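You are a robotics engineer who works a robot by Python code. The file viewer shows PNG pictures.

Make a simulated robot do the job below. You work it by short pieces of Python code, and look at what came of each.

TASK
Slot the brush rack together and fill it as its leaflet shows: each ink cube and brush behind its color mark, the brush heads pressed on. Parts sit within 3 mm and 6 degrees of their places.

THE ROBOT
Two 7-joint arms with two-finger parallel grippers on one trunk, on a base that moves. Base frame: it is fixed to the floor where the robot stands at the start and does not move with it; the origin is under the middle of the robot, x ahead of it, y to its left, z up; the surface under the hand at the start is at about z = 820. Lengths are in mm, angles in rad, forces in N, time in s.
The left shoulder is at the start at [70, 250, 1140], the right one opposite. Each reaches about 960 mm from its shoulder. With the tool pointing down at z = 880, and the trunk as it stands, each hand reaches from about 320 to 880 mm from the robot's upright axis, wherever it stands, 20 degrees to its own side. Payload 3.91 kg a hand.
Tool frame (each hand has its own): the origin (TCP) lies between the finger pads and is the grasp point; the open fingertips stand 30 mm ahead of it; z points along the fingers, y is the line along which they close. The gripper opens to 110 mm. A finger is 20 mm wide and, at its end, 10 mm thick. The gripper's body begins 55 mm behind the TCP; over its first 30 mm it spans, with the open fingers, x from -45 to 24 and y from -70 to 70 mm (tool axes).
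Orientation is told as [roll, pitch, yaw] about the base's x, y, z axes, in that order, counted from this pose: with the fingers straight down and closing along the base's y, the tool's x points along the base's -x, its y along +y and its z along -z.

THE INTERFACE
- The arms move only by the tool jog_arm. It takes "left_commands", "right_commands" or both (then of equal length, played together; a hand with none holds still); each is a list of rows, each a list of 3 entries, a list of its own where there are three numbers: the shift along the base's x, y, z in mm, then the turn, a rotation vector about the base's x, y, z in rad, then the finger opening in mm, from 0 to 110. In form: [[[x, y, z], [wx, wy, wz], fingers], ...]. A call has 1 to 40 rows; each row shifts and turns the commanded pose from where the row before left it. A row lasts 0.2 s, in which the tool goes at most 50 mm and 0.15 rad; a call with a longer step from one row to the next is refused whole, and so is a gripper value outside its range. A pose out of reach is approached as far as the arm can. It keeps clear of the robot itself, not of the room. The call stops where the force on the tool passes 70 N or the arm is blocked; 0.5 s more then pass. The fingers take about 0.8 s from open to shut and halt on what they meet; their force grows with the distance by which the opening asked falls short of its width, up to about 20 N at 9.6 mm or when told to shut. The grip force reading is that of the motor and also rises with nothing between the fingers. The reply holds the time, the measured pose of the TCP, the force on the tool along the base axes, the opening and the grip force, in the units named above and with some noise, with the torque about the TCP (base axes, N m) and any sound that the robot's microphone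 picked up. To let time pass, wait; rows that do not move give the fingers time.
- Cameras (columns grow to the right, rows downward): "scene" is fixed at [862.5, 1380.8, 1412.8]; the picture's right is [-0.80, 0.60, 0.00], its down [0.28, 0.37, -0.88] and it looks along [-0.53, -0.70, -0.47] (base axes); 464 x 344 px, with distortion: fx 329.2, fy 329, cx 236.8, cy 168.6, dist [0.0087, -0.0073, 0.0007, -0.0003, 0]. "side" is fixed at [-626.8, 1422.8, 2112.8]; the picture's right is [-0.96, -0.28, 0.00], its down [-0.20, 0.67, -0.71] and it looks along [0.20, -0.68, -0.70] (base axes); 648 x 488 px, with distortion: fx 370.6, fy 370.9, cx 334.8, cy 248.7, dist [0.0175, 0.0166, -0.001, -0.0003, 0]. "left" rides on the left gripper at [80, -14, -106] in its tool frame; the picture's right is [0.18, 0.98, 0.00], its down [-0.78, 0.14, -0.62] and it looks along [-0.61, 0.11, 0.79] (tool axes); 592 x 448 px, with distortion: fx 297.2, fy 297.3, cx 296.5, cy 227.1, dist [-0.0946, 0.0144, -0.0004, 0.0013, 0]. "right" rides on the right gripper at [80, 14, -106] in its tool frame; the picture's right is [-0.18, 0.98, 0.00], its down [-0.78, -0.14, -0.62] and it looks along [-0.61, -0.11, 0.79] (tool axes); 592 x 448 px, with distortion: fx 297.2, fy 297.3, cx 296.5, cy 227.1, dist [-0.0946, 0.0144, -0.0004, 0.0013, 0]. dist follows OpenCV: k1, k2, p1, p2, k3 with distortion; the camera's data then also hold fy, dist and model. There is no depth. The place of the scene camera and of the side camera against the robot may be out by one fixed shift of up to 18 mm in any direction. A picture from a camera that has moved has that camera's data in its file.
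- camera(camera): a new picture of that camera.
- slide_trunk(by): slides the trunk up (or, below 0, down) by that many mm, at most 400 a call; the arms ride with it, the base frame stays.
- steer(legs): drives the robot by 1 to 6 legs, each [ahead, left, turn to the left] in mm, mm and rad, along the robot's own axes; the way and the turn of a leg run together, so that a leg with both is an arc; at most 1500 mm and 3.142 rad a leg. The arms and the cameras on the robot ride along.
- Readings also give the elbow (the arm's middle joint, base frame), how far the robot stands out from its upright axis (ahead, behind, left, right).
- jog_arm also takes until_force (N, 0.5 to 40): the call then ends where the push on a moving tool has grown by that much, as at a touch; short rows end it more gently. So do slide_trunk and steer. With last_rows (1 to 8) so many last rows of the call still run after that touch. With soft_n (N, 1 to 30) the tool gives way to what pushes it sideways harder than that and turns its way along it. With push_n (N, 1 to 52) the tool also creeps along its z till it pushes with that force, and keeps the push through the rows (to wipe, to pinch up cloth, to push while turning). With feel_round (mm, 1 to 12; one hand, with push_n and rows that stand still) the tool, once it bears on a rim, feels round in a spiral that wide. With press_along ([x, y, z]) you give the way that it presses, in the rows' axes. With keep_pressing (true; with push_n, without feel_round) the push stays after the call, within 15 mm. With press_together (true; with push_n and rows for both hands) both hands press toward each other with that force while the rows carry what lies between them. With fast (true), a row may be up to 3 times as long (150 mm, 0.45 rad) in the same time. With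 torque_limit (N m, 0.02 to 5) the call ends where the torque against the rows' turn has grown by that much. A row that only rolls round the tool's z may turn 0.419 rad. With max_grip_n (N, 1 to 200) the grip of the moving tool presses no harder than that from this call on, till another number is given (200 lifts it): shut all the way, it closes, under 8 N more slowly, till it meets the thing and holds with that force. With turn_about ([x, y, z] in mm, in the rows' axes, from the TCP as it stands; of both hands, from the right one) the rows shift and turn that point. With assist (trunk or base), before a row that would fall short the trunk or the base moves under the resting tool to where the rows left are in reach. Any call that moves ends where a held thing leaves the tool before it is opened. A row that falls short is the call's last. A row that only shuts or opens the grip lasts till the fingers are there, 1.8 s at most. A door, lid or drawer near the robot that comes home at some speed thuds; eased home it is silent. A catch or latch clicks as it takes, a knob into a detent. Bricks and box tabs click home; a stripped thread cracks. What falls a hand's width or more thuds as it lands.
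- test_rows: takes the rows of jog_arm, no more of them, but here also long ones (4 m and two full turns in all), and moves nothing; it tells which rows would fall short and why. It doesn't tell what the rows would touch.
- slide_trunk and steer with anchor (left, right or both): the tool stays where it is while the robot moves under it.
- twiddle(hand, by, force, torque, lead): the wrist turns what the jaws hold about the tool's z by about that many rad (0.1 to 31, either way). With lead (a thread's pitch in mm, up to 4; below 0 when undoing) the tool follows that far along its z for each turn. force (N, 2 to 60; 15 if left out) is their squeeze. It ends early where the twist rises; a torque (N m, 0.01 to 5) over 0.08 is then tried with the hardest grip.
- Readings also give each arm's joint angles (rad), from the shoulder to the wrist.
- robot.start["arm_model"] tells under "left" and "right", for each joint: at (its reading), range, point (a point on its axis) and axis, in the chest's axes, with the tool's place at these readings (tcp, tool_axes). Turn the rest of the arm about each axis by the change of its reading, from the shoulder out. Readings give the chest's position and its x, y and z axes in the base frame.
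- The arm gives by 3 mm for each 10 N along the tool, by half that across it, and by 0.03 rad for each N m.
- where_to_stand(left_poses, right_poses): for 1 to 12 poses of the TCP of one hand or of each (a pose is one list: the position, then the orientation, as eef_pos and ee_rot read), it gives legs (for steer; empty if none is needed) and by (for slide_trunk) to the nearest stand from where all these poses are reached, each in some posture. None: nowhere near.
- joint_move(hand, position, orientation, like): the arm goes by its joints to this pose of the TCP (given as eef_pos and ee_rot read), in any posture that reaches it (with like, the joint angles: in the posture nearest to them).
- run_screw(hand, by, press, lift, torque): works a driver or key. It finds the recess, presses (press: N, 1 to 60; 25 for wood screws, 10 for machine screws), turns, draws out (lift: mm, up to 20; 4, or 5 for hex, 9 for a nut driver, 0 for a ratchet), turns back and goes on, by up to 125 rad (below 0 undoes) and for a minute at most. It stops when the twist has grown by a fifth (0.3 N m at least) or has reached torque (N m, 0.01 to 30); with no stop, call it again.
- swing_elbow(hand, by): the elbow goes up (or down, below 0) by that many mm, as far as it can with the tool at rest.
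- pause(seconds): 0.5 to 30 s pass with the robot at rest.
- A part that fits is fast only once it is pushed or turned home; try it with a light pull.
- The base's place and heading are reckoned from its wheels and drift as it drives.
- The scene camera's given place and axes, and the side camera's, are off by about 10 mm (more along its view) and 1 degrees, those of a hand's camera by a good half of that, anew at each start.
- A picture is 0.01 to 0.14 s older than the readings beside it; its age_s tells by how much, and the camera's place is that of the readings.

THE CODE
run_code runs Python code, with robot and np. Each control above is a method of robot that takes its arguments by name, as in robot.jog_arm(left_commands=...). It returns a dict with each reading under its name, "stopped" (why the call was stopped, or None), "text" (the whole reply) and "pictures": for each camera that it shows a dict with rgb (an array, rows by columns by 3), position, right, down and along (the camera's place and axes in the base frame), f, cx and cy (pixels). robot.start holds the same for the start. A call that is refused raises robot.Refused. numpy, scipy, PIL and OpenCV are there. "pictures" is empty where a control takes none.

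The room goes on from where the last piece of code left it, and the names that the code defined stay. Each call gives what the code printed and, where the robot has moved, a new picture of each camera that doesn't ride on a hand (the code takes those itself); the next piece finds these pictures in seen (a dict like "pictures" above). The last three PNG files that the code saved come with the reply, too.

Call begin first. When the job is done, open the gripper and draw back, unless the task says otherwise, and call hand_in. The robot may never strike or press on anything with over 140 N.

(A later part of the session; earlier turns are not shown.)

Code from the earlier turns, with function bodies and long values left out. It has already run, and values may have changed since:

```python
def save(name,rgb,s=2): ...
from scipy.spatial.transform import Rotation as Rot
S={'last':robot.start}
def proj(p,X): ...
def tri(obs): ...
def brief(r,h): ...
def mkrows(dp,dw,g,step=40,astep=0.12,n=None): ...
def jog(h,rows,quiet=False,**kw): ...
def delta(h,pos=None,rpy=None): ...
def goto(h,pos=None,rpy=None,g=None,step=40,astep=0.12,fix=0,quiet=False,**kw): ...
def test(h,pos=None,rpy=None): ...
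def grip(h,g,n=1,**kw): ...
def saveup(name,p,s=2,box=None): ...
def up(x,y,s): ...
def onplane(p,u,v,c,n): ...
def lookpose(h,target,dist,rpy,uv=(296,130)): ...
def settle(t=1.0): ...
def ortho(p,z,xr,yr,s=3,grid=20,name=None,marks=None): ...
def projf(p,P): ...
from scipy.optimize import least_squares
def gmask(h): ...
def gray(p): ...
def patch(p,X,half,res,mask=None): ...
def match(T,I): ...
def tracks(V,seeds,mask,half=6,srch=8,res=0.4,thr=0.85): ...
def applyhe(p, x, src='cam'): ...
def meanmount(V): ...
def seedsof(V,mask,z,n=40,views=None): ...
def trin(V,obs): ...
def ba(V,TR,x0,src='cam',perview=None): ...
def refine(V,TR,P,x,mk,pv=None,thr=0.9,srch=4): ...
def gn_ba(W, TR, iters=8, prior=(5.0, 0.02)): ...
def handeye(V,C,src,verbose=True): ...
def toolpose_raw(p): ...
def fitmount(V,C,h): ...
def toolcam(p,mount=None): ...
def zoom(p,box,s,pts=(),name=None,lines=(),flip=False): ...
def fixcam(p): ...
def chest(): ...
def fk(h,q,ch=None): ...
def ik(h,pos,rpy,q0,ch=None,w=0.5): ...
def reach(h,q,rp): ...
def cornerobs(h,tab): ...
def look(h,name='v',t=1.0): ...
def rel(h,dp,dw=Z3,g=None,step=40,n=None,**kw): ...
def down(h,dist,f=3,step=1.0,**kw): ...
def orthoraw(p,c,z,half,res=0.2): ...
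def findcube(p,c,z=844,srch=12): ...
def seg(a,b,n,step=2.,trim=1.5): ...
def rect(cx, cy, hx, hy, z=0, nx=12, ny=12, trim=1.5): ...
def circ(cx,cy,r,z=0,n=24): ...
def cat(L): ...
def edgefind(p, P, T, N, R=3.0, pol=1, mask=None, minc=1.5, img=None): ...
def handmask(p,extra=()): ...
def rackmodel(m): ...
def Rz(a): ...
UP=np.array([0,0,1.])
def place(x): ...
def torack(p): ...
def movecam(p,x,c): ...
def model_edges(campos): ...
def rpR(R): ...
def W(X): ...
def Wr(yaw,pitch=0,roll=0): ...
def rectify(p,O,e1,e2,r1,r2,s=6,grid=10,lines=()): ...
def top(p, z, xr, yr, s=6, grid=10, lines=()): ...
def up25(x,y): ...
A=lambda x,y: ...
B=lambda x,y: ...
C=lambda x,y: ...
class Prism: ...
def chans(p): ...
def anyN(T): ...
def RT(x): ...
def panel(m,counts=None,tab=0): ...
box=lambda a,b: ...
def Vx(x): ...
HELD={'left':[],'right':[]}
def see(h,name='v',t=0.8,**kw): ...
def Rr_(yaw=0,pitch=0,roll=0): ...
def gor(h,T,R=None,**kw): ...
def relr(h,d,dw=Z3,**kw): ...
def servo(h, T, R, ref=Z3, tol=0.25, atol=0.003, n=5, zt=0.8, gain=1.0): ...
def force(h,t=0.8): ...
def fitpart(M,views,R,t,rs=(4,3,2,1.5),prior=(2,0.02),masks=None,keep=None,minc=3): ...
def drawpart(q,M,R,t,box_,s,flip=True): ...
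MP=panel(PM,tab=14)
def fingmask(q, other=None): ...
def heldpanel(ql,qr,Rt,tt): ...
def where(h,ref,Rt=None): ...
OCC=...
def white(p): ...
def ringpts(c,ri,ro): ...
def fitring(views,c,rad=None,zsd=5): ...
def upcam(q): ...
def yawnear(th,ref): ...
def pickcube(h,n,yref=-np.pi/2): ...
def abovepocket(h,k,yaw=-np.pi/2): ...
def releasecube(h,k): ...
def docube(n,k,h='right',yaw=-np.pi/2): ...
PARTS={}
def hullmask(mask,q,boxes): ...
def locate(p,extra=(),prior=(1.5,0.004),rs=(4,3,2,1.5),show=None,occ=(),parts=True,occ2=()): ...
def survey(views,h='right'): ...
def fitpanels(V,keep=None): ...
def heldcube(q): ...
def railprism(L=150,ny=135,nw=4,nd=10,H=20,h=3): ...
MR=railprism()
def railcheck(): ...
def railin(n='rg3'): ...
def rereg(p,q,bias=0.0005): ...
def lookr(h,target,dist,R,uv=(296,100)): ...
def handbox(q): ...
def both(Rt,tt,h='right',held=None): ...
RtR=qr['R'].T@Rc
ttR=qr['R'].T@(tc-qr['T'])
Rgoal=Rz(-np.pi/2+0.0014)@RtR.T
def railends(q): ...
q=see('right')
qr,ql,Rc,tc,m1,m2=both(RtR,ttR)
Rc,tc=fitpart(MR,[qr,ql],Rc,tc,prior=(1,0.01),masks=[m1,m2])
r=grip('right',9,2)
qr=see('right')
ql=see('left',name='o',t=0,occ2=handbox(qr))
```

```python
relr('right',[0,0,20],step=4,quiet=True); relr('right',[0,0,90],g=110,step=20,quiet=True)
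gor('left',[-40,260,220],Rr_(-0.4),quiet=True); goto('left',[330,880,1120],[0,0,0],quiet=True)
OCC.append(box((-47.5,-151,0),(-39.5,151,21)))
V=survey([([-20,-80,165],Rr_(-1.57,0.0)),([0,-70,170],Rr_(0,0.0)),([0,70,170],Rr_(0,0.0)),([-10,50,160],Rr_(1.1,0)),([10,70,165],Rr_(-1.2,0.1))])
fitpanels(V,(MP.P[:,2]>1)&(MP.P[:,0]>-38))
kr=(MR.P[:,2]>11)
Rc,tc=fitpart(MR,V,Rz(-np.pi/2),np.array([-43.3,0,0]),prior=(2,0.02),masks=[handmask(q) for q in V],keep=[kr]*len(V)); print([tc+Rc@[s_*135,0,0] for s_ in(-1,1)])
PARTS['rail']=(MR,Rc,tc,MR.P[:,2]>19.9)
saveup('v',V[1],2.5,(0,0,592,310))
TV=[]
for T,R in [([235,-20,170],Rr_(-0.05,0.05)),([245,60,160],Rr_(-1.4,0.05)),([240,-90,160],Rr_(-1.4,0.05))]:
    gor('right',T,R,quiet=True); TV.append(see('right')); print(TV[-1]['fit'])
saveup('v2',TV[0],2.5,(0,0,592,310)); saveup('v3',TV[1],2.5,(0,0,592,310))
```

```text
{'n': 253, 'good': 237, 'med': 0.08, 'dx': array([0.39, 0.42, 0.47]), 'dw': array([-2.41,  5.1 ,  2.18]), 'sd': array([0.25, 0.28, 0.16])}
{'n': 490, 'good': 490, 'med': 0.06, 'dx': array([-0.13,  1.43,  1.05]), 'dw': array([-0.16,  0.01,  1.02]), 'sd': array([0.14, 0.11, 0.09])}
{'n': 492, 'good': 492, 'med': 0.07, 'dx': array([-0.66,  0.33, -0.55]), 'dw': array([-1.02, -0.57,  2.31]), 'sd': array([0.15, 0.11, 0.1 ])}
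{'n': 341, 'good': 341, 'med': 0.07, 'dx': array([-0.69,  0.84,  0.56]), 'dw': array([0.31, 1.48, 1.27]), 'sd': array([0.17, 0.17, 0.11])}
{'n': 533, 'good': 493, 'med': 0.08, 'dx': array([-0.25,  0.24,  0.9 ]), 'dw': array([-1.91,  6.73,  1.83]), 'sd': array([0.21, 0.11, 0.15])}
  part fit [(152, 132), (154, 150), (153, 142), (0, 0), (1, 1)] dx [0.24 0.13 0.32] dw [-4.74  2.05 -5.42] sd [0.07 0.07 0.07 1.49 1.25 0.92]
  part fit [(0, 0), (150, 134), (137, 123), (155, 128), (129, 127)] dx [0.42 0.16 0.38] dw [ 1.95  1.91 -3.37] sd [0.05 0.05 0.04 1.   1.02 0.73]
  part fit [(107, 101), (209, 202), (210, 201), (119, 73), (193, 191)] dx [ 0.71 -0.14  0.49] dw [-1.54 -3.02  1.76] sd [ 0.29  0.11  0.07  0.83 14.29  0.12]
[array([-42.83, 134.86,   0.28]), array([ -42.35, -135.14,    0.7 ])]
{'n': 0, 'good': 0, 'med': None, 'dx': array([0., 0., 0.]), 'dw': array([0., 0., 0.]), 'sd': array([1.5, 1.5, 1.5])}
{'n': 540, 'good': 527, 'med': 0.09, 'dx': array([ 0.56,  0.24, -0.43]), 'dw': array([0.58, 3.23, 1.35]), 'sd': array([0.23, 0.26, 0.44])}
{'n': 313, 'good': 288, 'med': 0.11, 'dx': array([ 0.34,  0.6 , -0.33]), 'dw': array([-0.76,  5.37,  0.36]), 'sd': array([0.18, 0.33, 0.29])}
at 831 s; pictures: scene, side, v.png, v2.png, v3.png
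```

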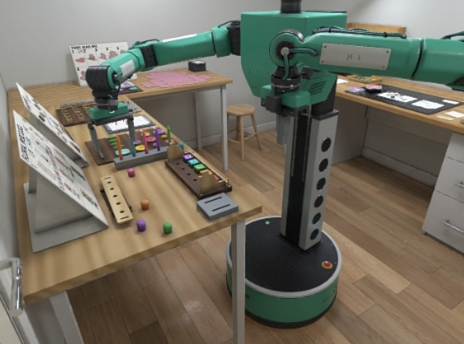

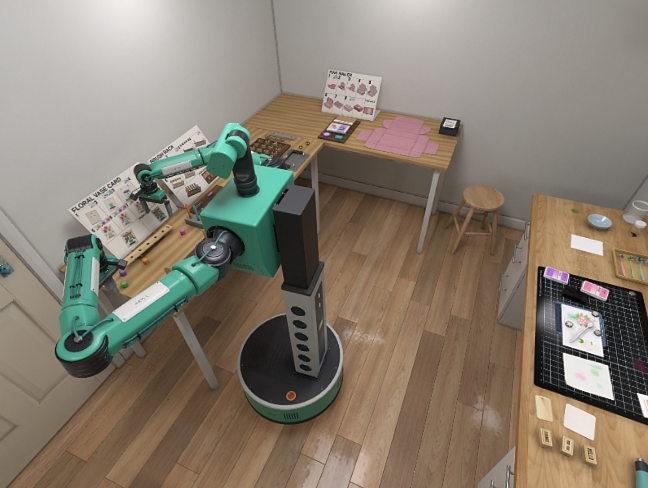

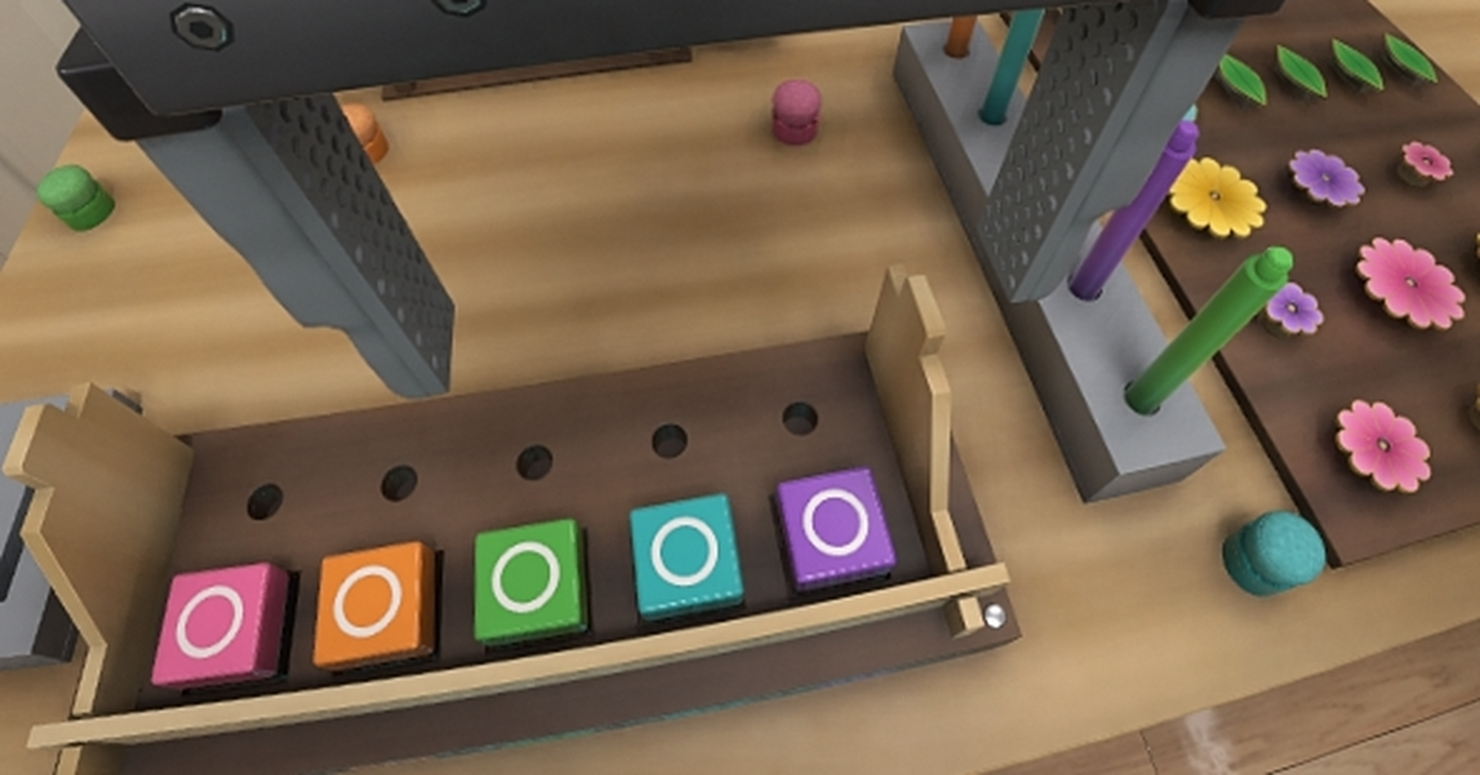

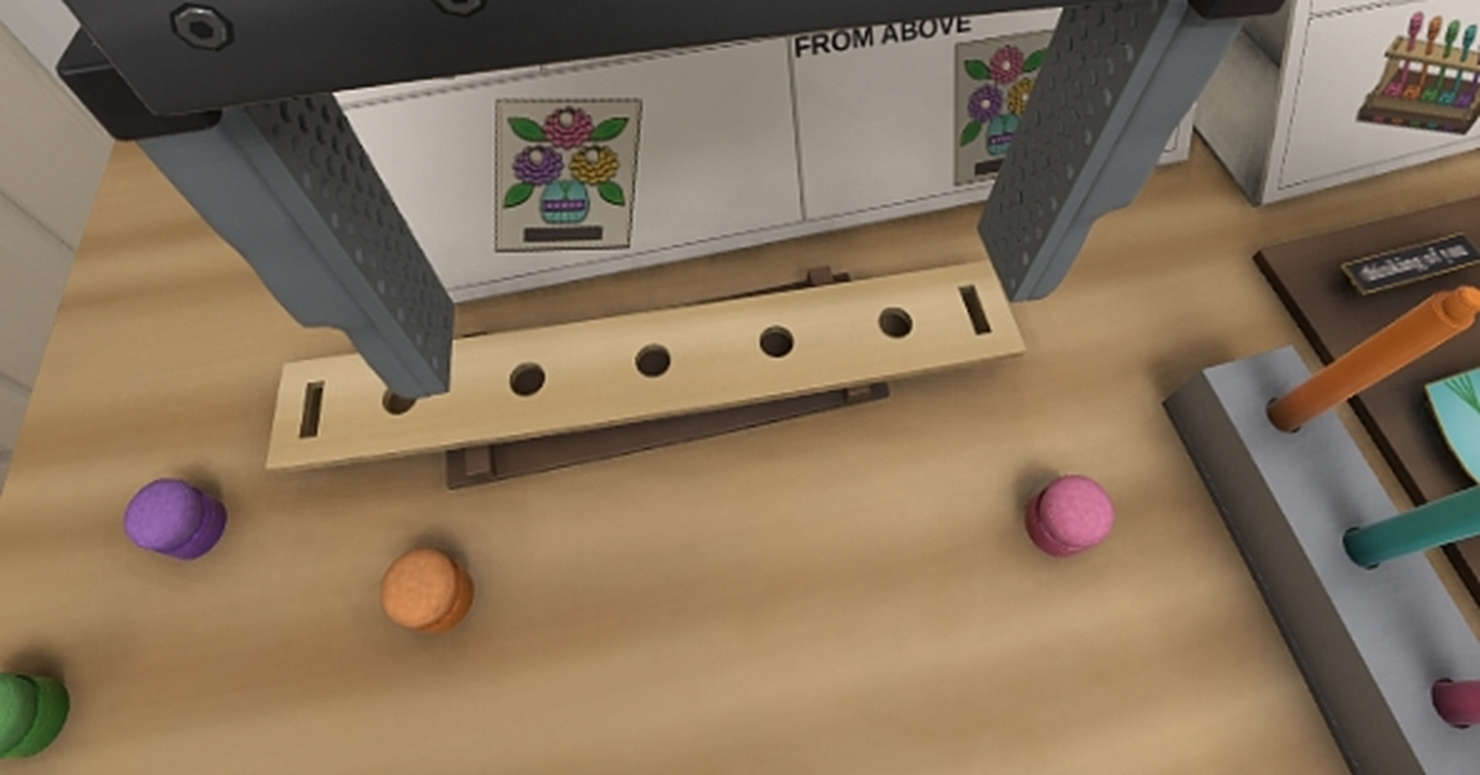

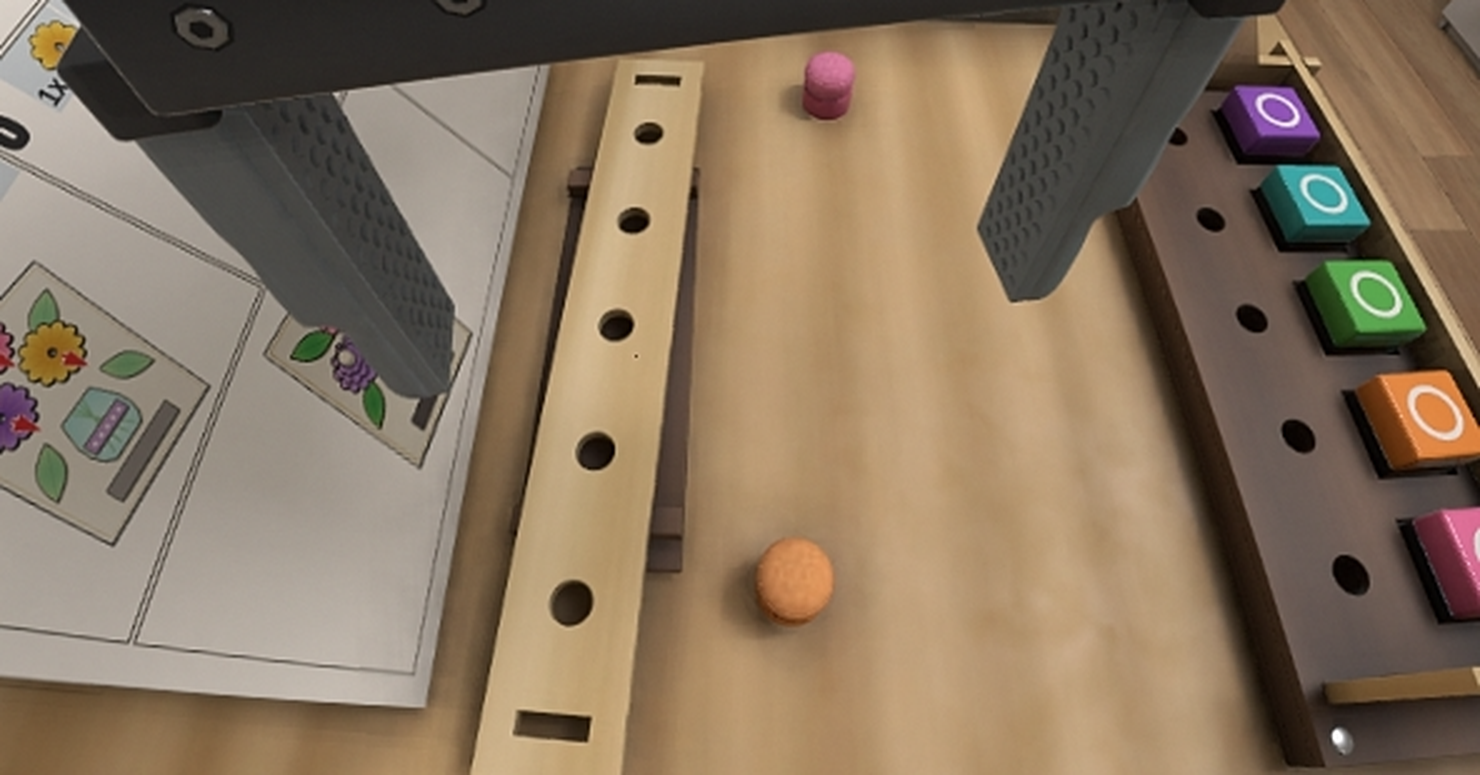

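```python
h0=tri([(TV[0],*up25(652,360)),(TV[1],*up25(616,325))]); h1=tri([(TV[0],*up25(895,323)),(TV[1],*up25(648,132))]); print(h0,h1)
print('leaflet',tri([(TV[0],*up25(804,219)),(TV[1],*up25(508,177))]),tri([(TV[0],*up25(565,122)),(TV[1],*up25(311,349))]))
def platemodel(m):
    hr,sy,sl,sw,hw,hl,ox=m
    P,T=cat([circ(0,k*50,hr) for k in range(-2,3)]+[rect(0,k*sy,sl,sw,nx=10,ny=3) for k in(-1,1)]); P2,T2=rect(ox,0,hw,hl,nx=10,ny=60,trim=3)
    return np.vstack([P,P2]),np.vstack([T,-T2])
d=h0[0]-h1[0]; x=np.r_[h0[0],0,0,np.arctan2(d[1],d[0])-np.pi/2, 6.8,135,11.7,3.6,20,150,0, np.zeros(9)]
for Rr in(4,3,2,1.5):
    Vx_=lambda x:[movecam(q,np.r_[x[13+3*j:16+3*j],0,0,0],q['T']) for j,q in enumerate(TV)]
    P,T=platemodel(x[6:13]); R,t=RT(x); E=[edgefind(q,P@R.T+t,T@R.T,np.cross(T,UP)@R.T,Rr,1,handmask(q),3) for q in Vx_(x)]
    def f(x):
        P=platemodel(x[6:13])[0]; R,t=RT(x); return np.concatenate([((projf(q,P@R.T+t)-e[0])*e[1]).sum(1)[e[2]] for q,e in zip(Vx_(x),E)]+[x[13:]*np.repeat([0.3,1,1],3)])
    s=least_squares(f,x,loss='cauchy',f_scale=0.3,x_scale='jac',max_nfev=20); x=s.x
print(x[:3],x[3:6]*1000,x[6:13],x[13:],np.median(abs(s.fun))); PLX=x.copy()
R,t=RT(x); save('m',rectify(TV[0],t,-R[:,1],R[:,0],(-160,160),(-50,60),s=4.8),1)
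```

```text
(array([290.07,   1.84,  -1.61]), [0.46, 0.46]) (array([284.63, -98.98,  -1.86]), [0.09, 0.09])
leaflet (array([349.91, -78.83, -11.64]), [0.07, 0.07]) (array([398.91,  23.28,  22.12]), [3.77, 3.77])
[289.42   2.54  -0.45] [  0.99  15.01 -54.09] [  6.93 134.97  11.43   3.43  22.12 149.75  -0.1 ] [-0.19  1.37 -0.22  0.07 -0.19  0.02 -0.05  0.1  -0.  ] 0.08193182594209793
at 831 s; pictures: m.png
```

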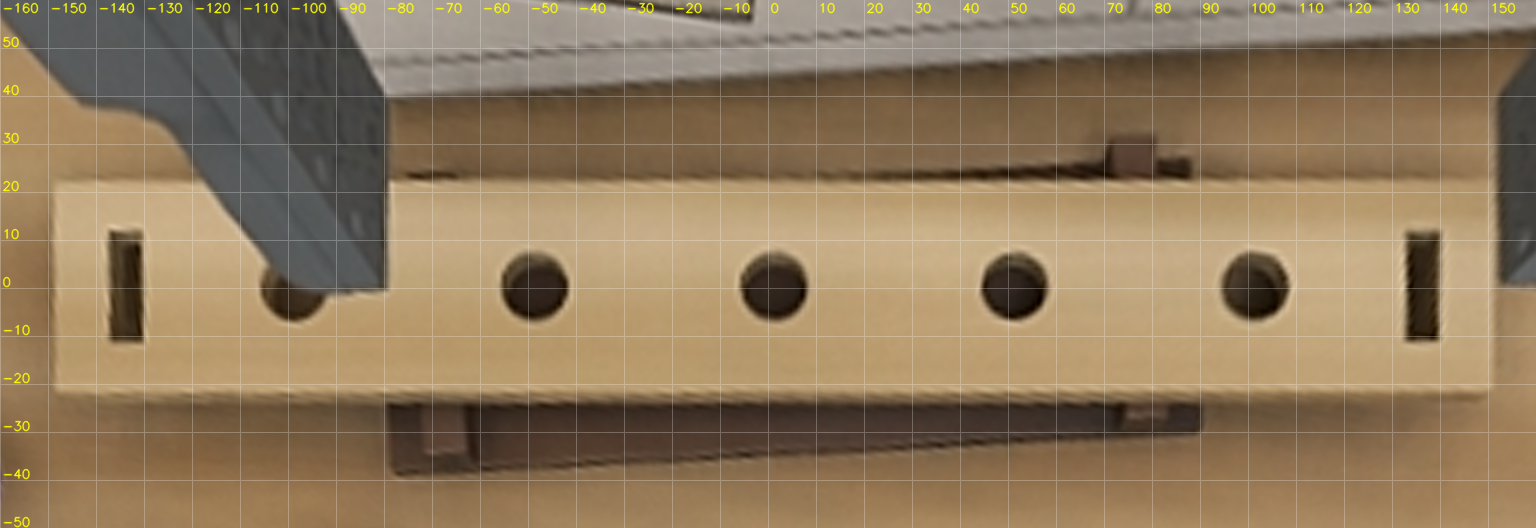

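```python
PLM=[6.95,135,11.45,3.45,22.05,150,0]
def fitplate(views,masks,R,t,prior=(2,0.02),rs=(4,3,2,1.5)):
    P0,T0=platemodel(PLM); N0=np.cross(T0,UP); x=np.zeros(6); pr=np.repeat(np.array(prior,float),3) if len(prior)==2 else np.array(prior,float)
    cur=lambda x:(Rot.from_rotvec(x[3:]).as_matrix()@R,t+x[:3]); outer=(abs(P0[:,0])>21.9)|(abs(P0[:,1])>149)
    for Rr in rs:
        Rc,tc=cur(x); E=[]
        for q,m in zip(views,masks):
            u,n,ok,b=edgefind(q,P0@Rc.T+tc,T0@Rc.T,N0@Rc.T,Rr,1,m,4); E.append((u,n,ok))
        def res(x):
            Rc,tc=cur(x); return [((projf(q,P0[ok]@Rc.T+tc)-u[ok])*n[ok]).sum(1) for q,(u,n,ok) in zip(views,E)]
        def f(x):
            r=np.concatenate(res(x)); sc=0.15*Rr; return np.r_[np.sign(r)*sc*np.sqrt(np.log1p((r/sc)**2))/0.3,x/pr]
        s=least_squares(f,x,x_scale=pr); x=s.x
    print('  plate fit',[(len(r),int((abs(r)<0.4).sum())) for r in res(x)],'dx',x[:3],'dw',x[3:]*1000,'sd',np.sqrt(np.diag(np.linalg.inv(s.jac.T@s.jac)))*[1,1,1,1000,1000,1000])
    return cur(x)
Rpl,tpl=Rz(PLX[5]),PLX[:3].copy(); R=Rr_(-np.pi/2+PLX[5])
gor('right',[tpl[0]-20,tpl[1],150],R,g=58,quiet=True); gor('right',[tpl[0],tpl[1],60],R,step=15,until_force=6,quiet=True)
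def platecheck(z):
    q=see('right'); Rc,tc=fitplate([q],[handmask(q)],Rpl,tpl,prior=(2,2,1,0.002,0.002,0.02)); e=tc+[0,0,z]-q['T']; w=Rot.from_matrix(Rc@Rr_(-np.pi/2)@q['R'].T).as_rotvec(); print(e,w*1000,q['T']); return q,e,w,Rc,tc
q,e,w,Rc,tc=platecheck(24); relr('right',e,w,step=4,until_force=4,quiet=True)
q,e,w,Rc,tc=platecheck(22); relr('right',e,step=1,until_force=4,quiet=True)
r=relr('right',[0,0,-11],step=0.7,until_force=3)
q,e,w,Rc,tc=platecheck(15); saveup('v',q,2)
```

```text
plate fit [(163, 160)] dx [ 0.3  -0.58 -0.21] dw [-1.75 -0.3  -1.76] sd [0.02 0.06 0.13 1.2  1.96 0.4 ]
[ -1.11  -0.51 -36.53] [-1.66  0.67 -0.25] [290.83   2.47  59.87]
  plate fit [(128, 117)] dx [ 0.81 -1.   -0.42] dw [-1.8  -0.28 -0.74] sd [0.02 0.06 0.09 1.1  1.95 0.45]
[ 1.35 -1.74 -1.44] [-2.11  2.67 -0.34] [288.88   3.28  22.58]
right pos [628.3 443.  854. ] rot [0.002, -0.001, -1.723] F [-0.3 -1.   0.6] w 57.8 gf 0.0 stop stopped in row 14 (right hand): the force on the tool changed by as much as was asked; the commanded pose now lies on the row's line, as far along as the tool got t 844.5
  plate fit [(114, 96)] dx [ 0.03 -1.47 -1.19] dw [-2.92 -0.34 -2.28] sd [0.02 0.06 0.09 1.18 1.95 0.51]
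[-0.14  0.56  0.18] [-1.95  2.86 -0.48] [289.58   0.51  13.18]
at 845 s; pictures: scene, side, v.png
```

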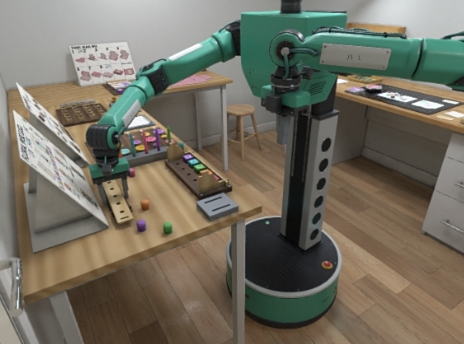

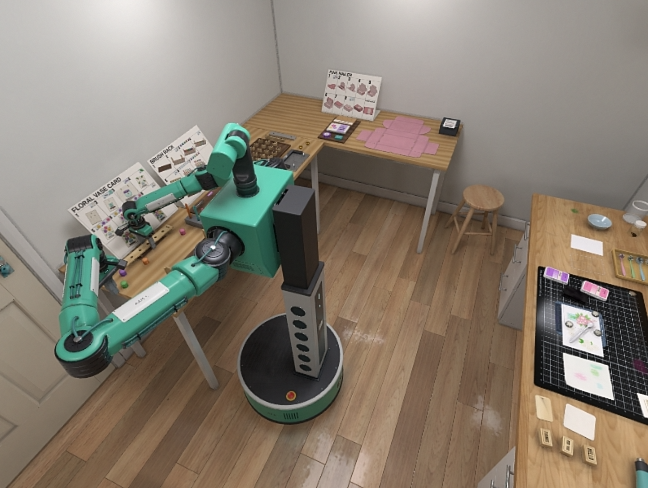

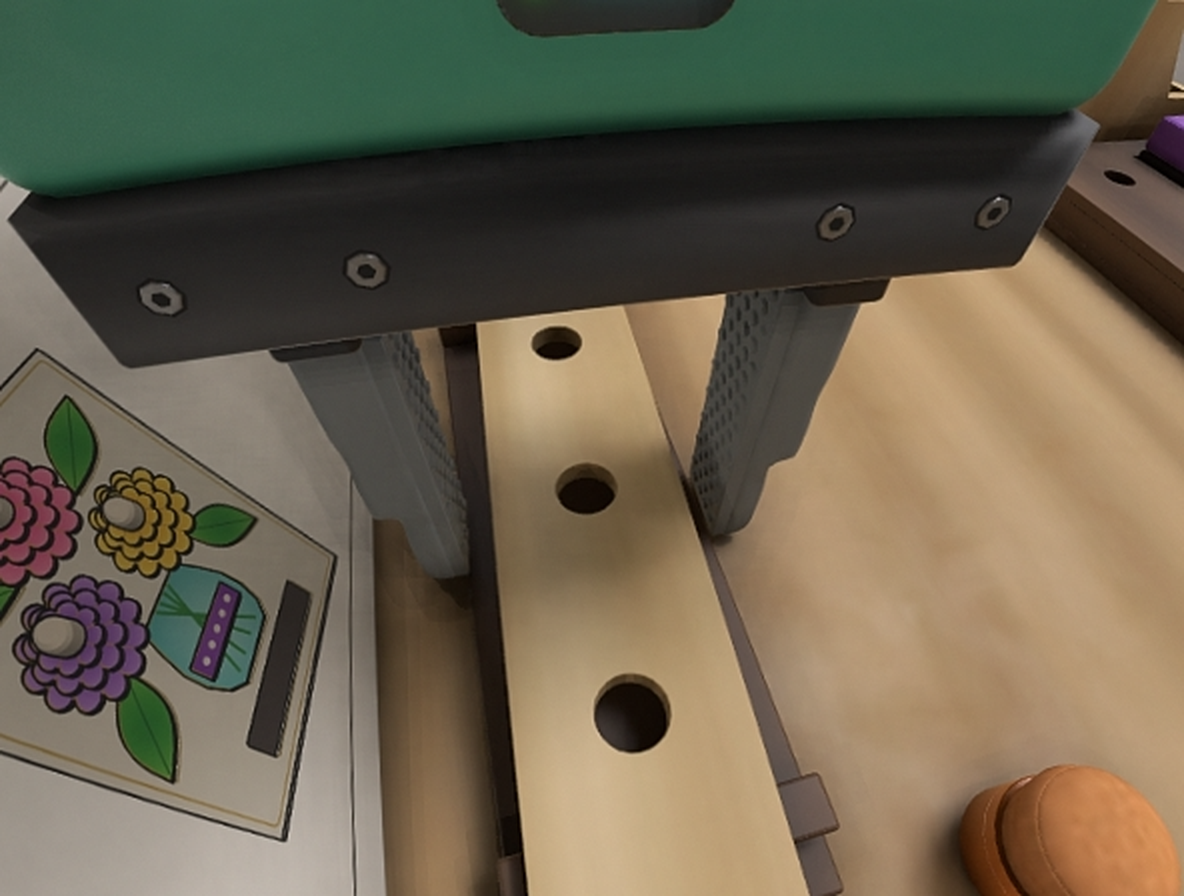

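```python
relr('right',[0,0.4,1.6],step=1,quiet=True); grip('right',48,max_grip_n=16); grip('right',0); grip('right',0,2); print(force('right'))
def plateinhand(q,Rt,tt):
    u=toolcam(q); Rt,tt=fitplate([u],[handmask(q)],Rt,tt,prior=(1.5,0.02)); print('  in hand',tt,Rot.from_matrix(Rt@Rr_(-np.pi/2)).as_rotvec()*1000); return Rt,tt
q=see('right'); RtP,ttP=plateinhand(q,Rr_(-np.pi/2).T,np.array([0,0,16.5]))
r=relr('right',[0,0,8],step=1,until_force=4); settle(5); q=see('right'); RtP,ttP=plateinhand(q,RtP,ttP)
if not r['stopped']:
    r=relr('right',[-5,0,40],step=3); q=see('right'); RtP,ttP=plateinhand(q,RtP,ttP)
saveup('v',q,2)
```

```text
right pos [627.1 444.1 855.7] rot [0.0, -0.002, -1.722] F [ 0.4 -0.6 -0.5] w 48.2 gf 0.0 stop None t 847.0
right pos [628.1 442.6 856.3] rot [0.001, 0.0, -1.722] F [ 0.  -0.2  0.2] w 43.8 gf 15.8 stop None t 848.4
right pos [627.9 442.8 855.2] rot [0.001, 0.0, -1.722] F [0.1 0.5 0.9] w 43.8 gf 16.1 stop None t 848.8
[0.04 0.2  0.12]
  plate fit [(100, 87)] dx [ 0.84 -0.07 -1.31] dw [-11.5   -5.79  -0.18] sd [0.06 0.03 0.1  7.77 1.62 0.53]
  in hand [ 0.84 -0.07 15.19] [-11.5   -5.79  -0.18]
right pos [627.4 443.5 865.5] rot [0.001, 0.0, -1.724] F [-0.3  0.9  0.1] w 43.8 gf 15.3 stop None t 852.5
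  plate fit [(100, 81)] dx [ 0.02 -0.01 -0.03] dw [-2.95 -0.31 -0.01] sd [0.05 0.03 0.1  7.75 1.63 0.53]
  in hand [ 0.87 -0.09 15.16] [-14.45  -6.1   -0.19]
right pos [621.9 444.2 904.5] rot [0.001, 0.0, -1.724] F [-0.1 -0.6 -0.9] w 43.8 gf 16.2 stop None t 861.4
  plate fit [(96, 70)] dx [ 0.04 -0.04  0.1 ] dw [0.95 0.76 0.51] sd [0.06 0.03 0.11 8.71 1.69 0.59]
  in hand [ 0.91 -0.12 15.26] [-13.51  -5.34   0.33]
at 862 s; pictures: scene, side, v.png
```

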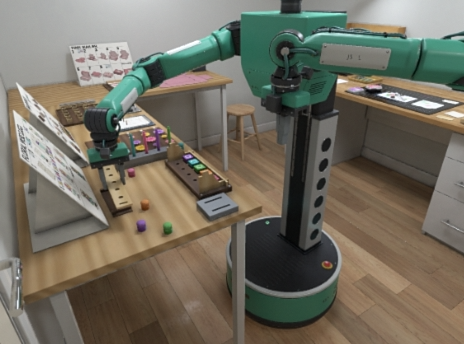

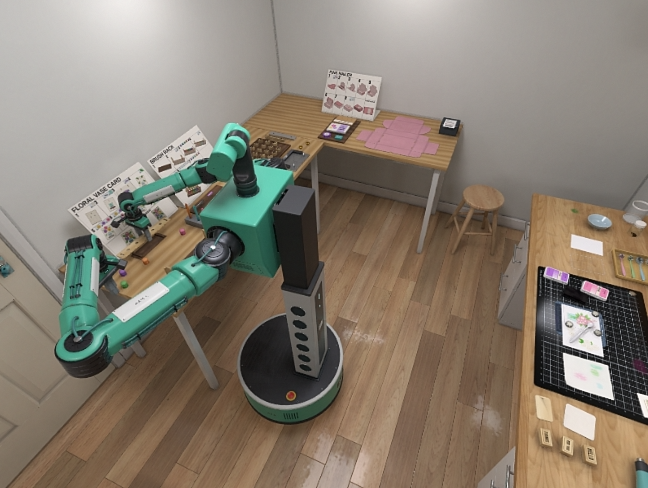

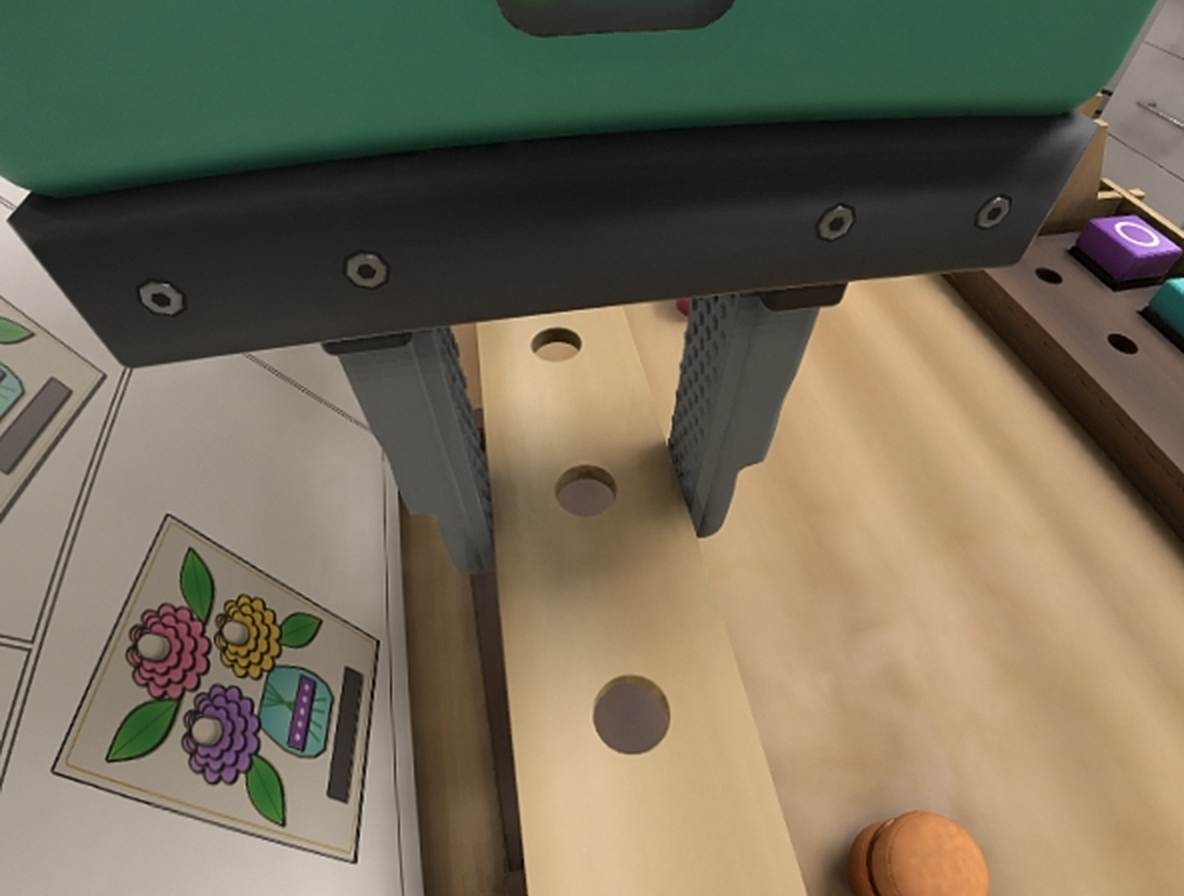

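```python
HELD['right']=[box((-152,-23.5,14),(152,23.5,22.5))]
R=Rr_(-np.pi/2)
gor('right',[255,0,135],step=8,quiet=True); gor('right',[28.3,0,135],R,step=12,quiet=True); gor('right',[28.3,0,105],R,step=5,until_force=3,quiet=True)
Ro=Rr_(-0.35,-0.1); To=[-25,215,150]
gor('left',[-25,300,200],Ro,g=0,quiet=True); gor('left',To,Ro)
qr,ql,Rc,tc,m1,m2=both(RtP,ttP); print(qr['fit'],ql['fit'],sep='\n')
def tabs():
    return [PARTS['side%d'%s_][2]+PARTS['side%d'%s_][1]@[28,0,73.8] for s_ in(1,-1)]
def slots(Rc,tc): return [tc+Rc@[0,s_*135,-6] for s_ in(1,-1)]
print('own camera',slots(Rc,tc))
Rc,tc=fitplate([qr,ql],[m1,m2],Rc,tc,prior=(1,0.01)); print('both',slots(Rc,tc),'tabs',tabs())
saveup('v',qr,2); saveup('v2',ql,2.5,(0,0,592,310))
```

```text
left pos [336.1 686.5 988.6] rot [-0.005, -0.103, -0.44] F [-0.2 -0.1 -0.4] w 0.0 gf 15.7 stop None t 874.1
{'n': 144, 'good': 144, 'med': 0.07, 'dx': array([-0.19,  0.2 ,  1.44]), 'dw': array([ 6.02,  5.66, -1.23]), 'sd': array([0.2 , 0.19, 0.55])}
{'n': 656, 'good': 606, 'med': 0.16, 'dx': array([-1.21,  1.05,  2.2 ]), 'dw': array([ 2.66, -0.93,  1.72]), 'sd': array([0.12, 0.06, 0.23])}
own camera [array([ 29.45, 135.56,  85.37]), array([  28.67, -134.44,   85.67])]
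  plate fit [(86, 46), (125, 122)] dx [-0.07 -0.63 -0.86] dw [-8.16  2.7   1.28] sd [0.03 0.05 0.08 0.63 2.66 0.63]
both [array([ 29.19, 134.88,  83.42]), array([  28.76, -135.11,   85.91])] tabs [array([ 28.56, 134.92,  74.13]), array([  28.39, -134.67,   74.06])]
at 875 s; pictures: scene, side, v.png, v2.png
```

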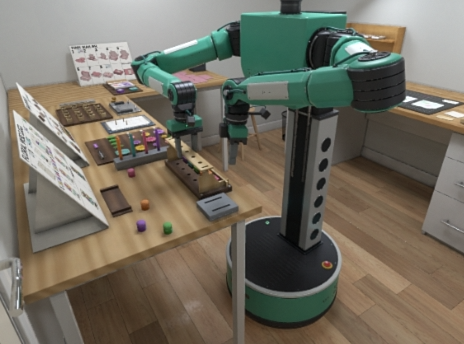

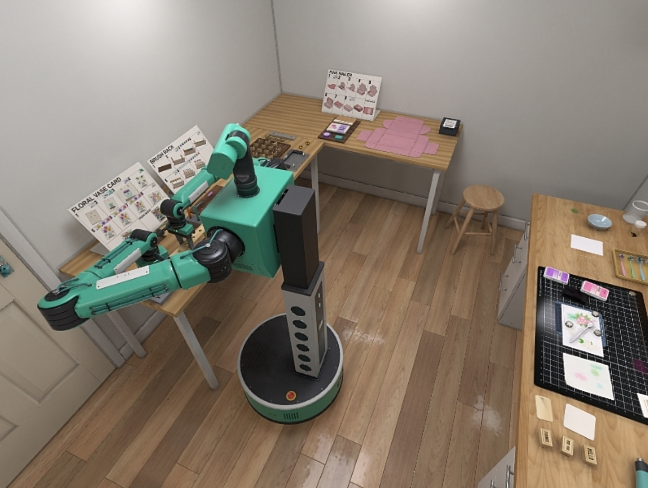

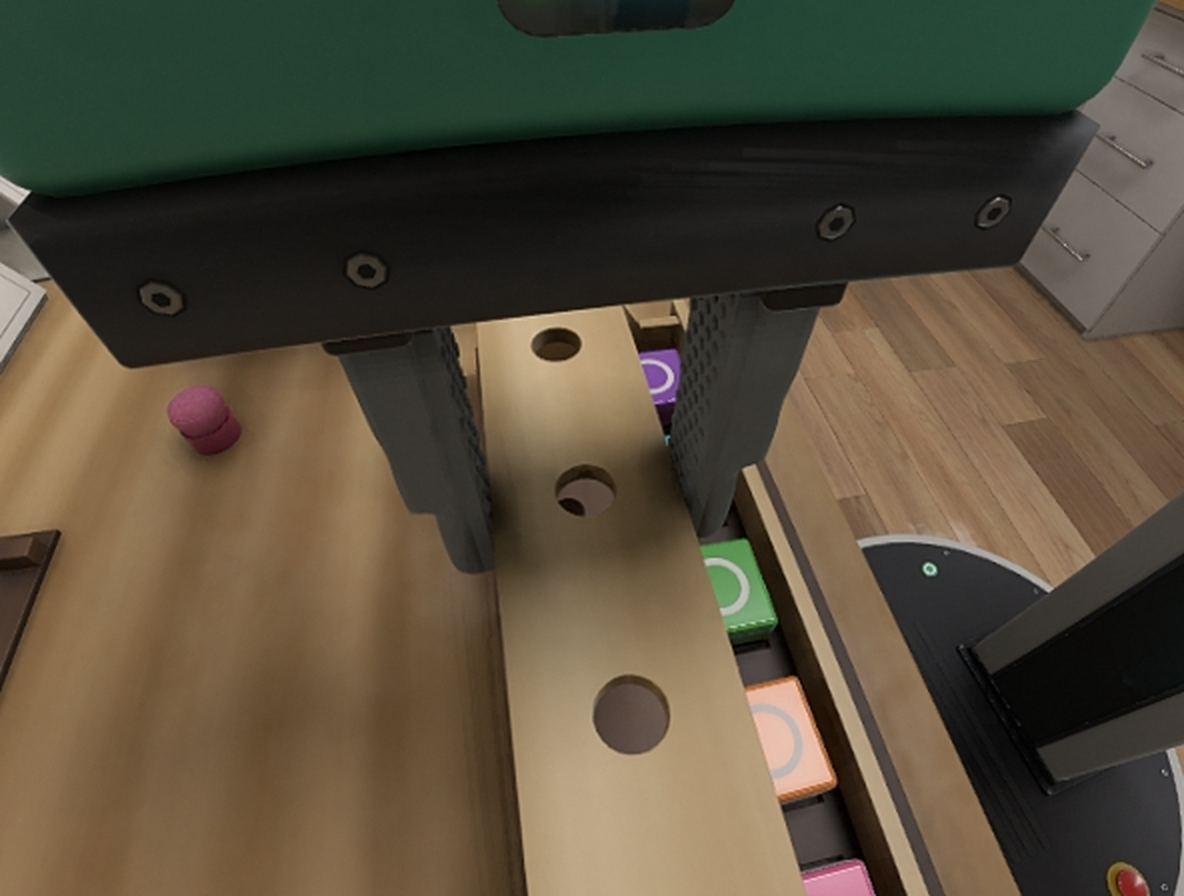

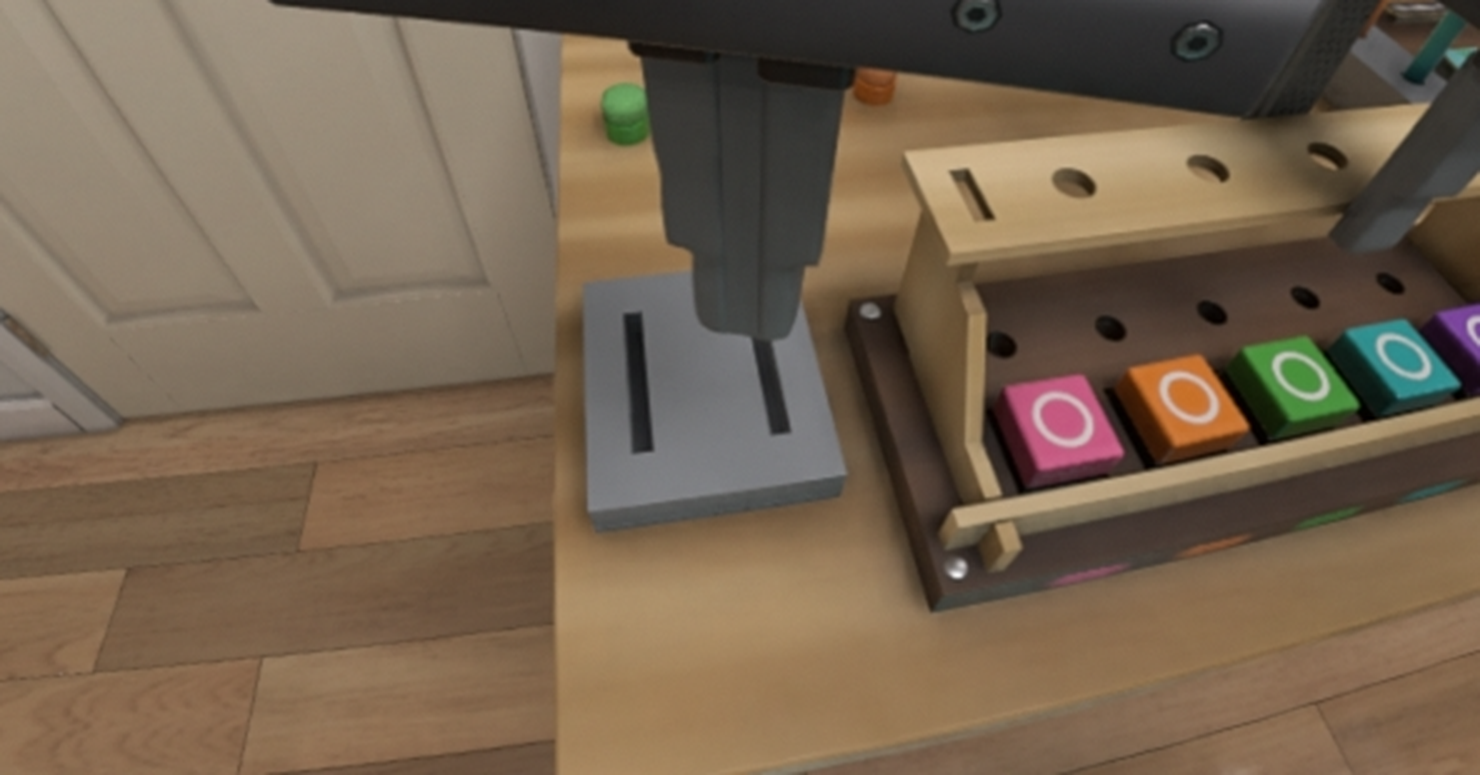

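```python
gor('left',[-48,215,155],Rr_(0,-0.05),g=110,quiet=True); gor('left',[-48,168,150],Rr_(0,-0.05),step=10,until_force=4)
relr('right',[-0.5,0.2,-6],step=1,until_force=3,quiet=True)
def platenow(show=False):
    qr,ql,Rc,tc,m1,m2=both(RtP,ttP); print('  own',*slots(Rc,tc),qr['fit']['good'],ql['fit']['good'],ql['fit']['med'],ql['fit']['dx'])
    Rc,tc=fitplate([ql],[m2],Rc,tc,prior=(1.5,1.5,0.7,0.005,0.005,0.003),rs=(3,2,1.5)); print('  left',*slots(Rc,tc),' tabs',*tabs())
    if show: c=projf(ql,[28,135,70])[0]; save('m',zoom(ql,(c[0]-100,c[1]-90,c[0]+70,c[1]+50),8,flip=True),1)
    return qr,ql,Rc,tc
qr,ql,Rc,tc=platenow(True); saveup('v',ql,2.5,(0,0,592,310))
```

```text
left pos [308.4 643.1 989.4] rot [0.003, -0.049, -0.099] F [-0.4  0.5  0.1] w 110.1 gf 0.1 stop None t 878.7
  own [ 28.19 135.55  80.36] [  27.13 -134.45   80.16] 149 564 0.12 [-0.82  1.02  1.65]
  plate fit [(82, 80)] dx [-0.6  -0.25 -1.45] dw [-7.87  6.09  0.5 ] sd [0.36 0.08 0.39 2.7  3.15 2.24]
  left [ 27.48 135.25  77.84] [  26.56 -134.74   79.78]  tabs [ 28.56 134.92  74.13] [  28.39 -134.67   74.06]
at 882 s; pictures: scene, side, m.png, v.png
```

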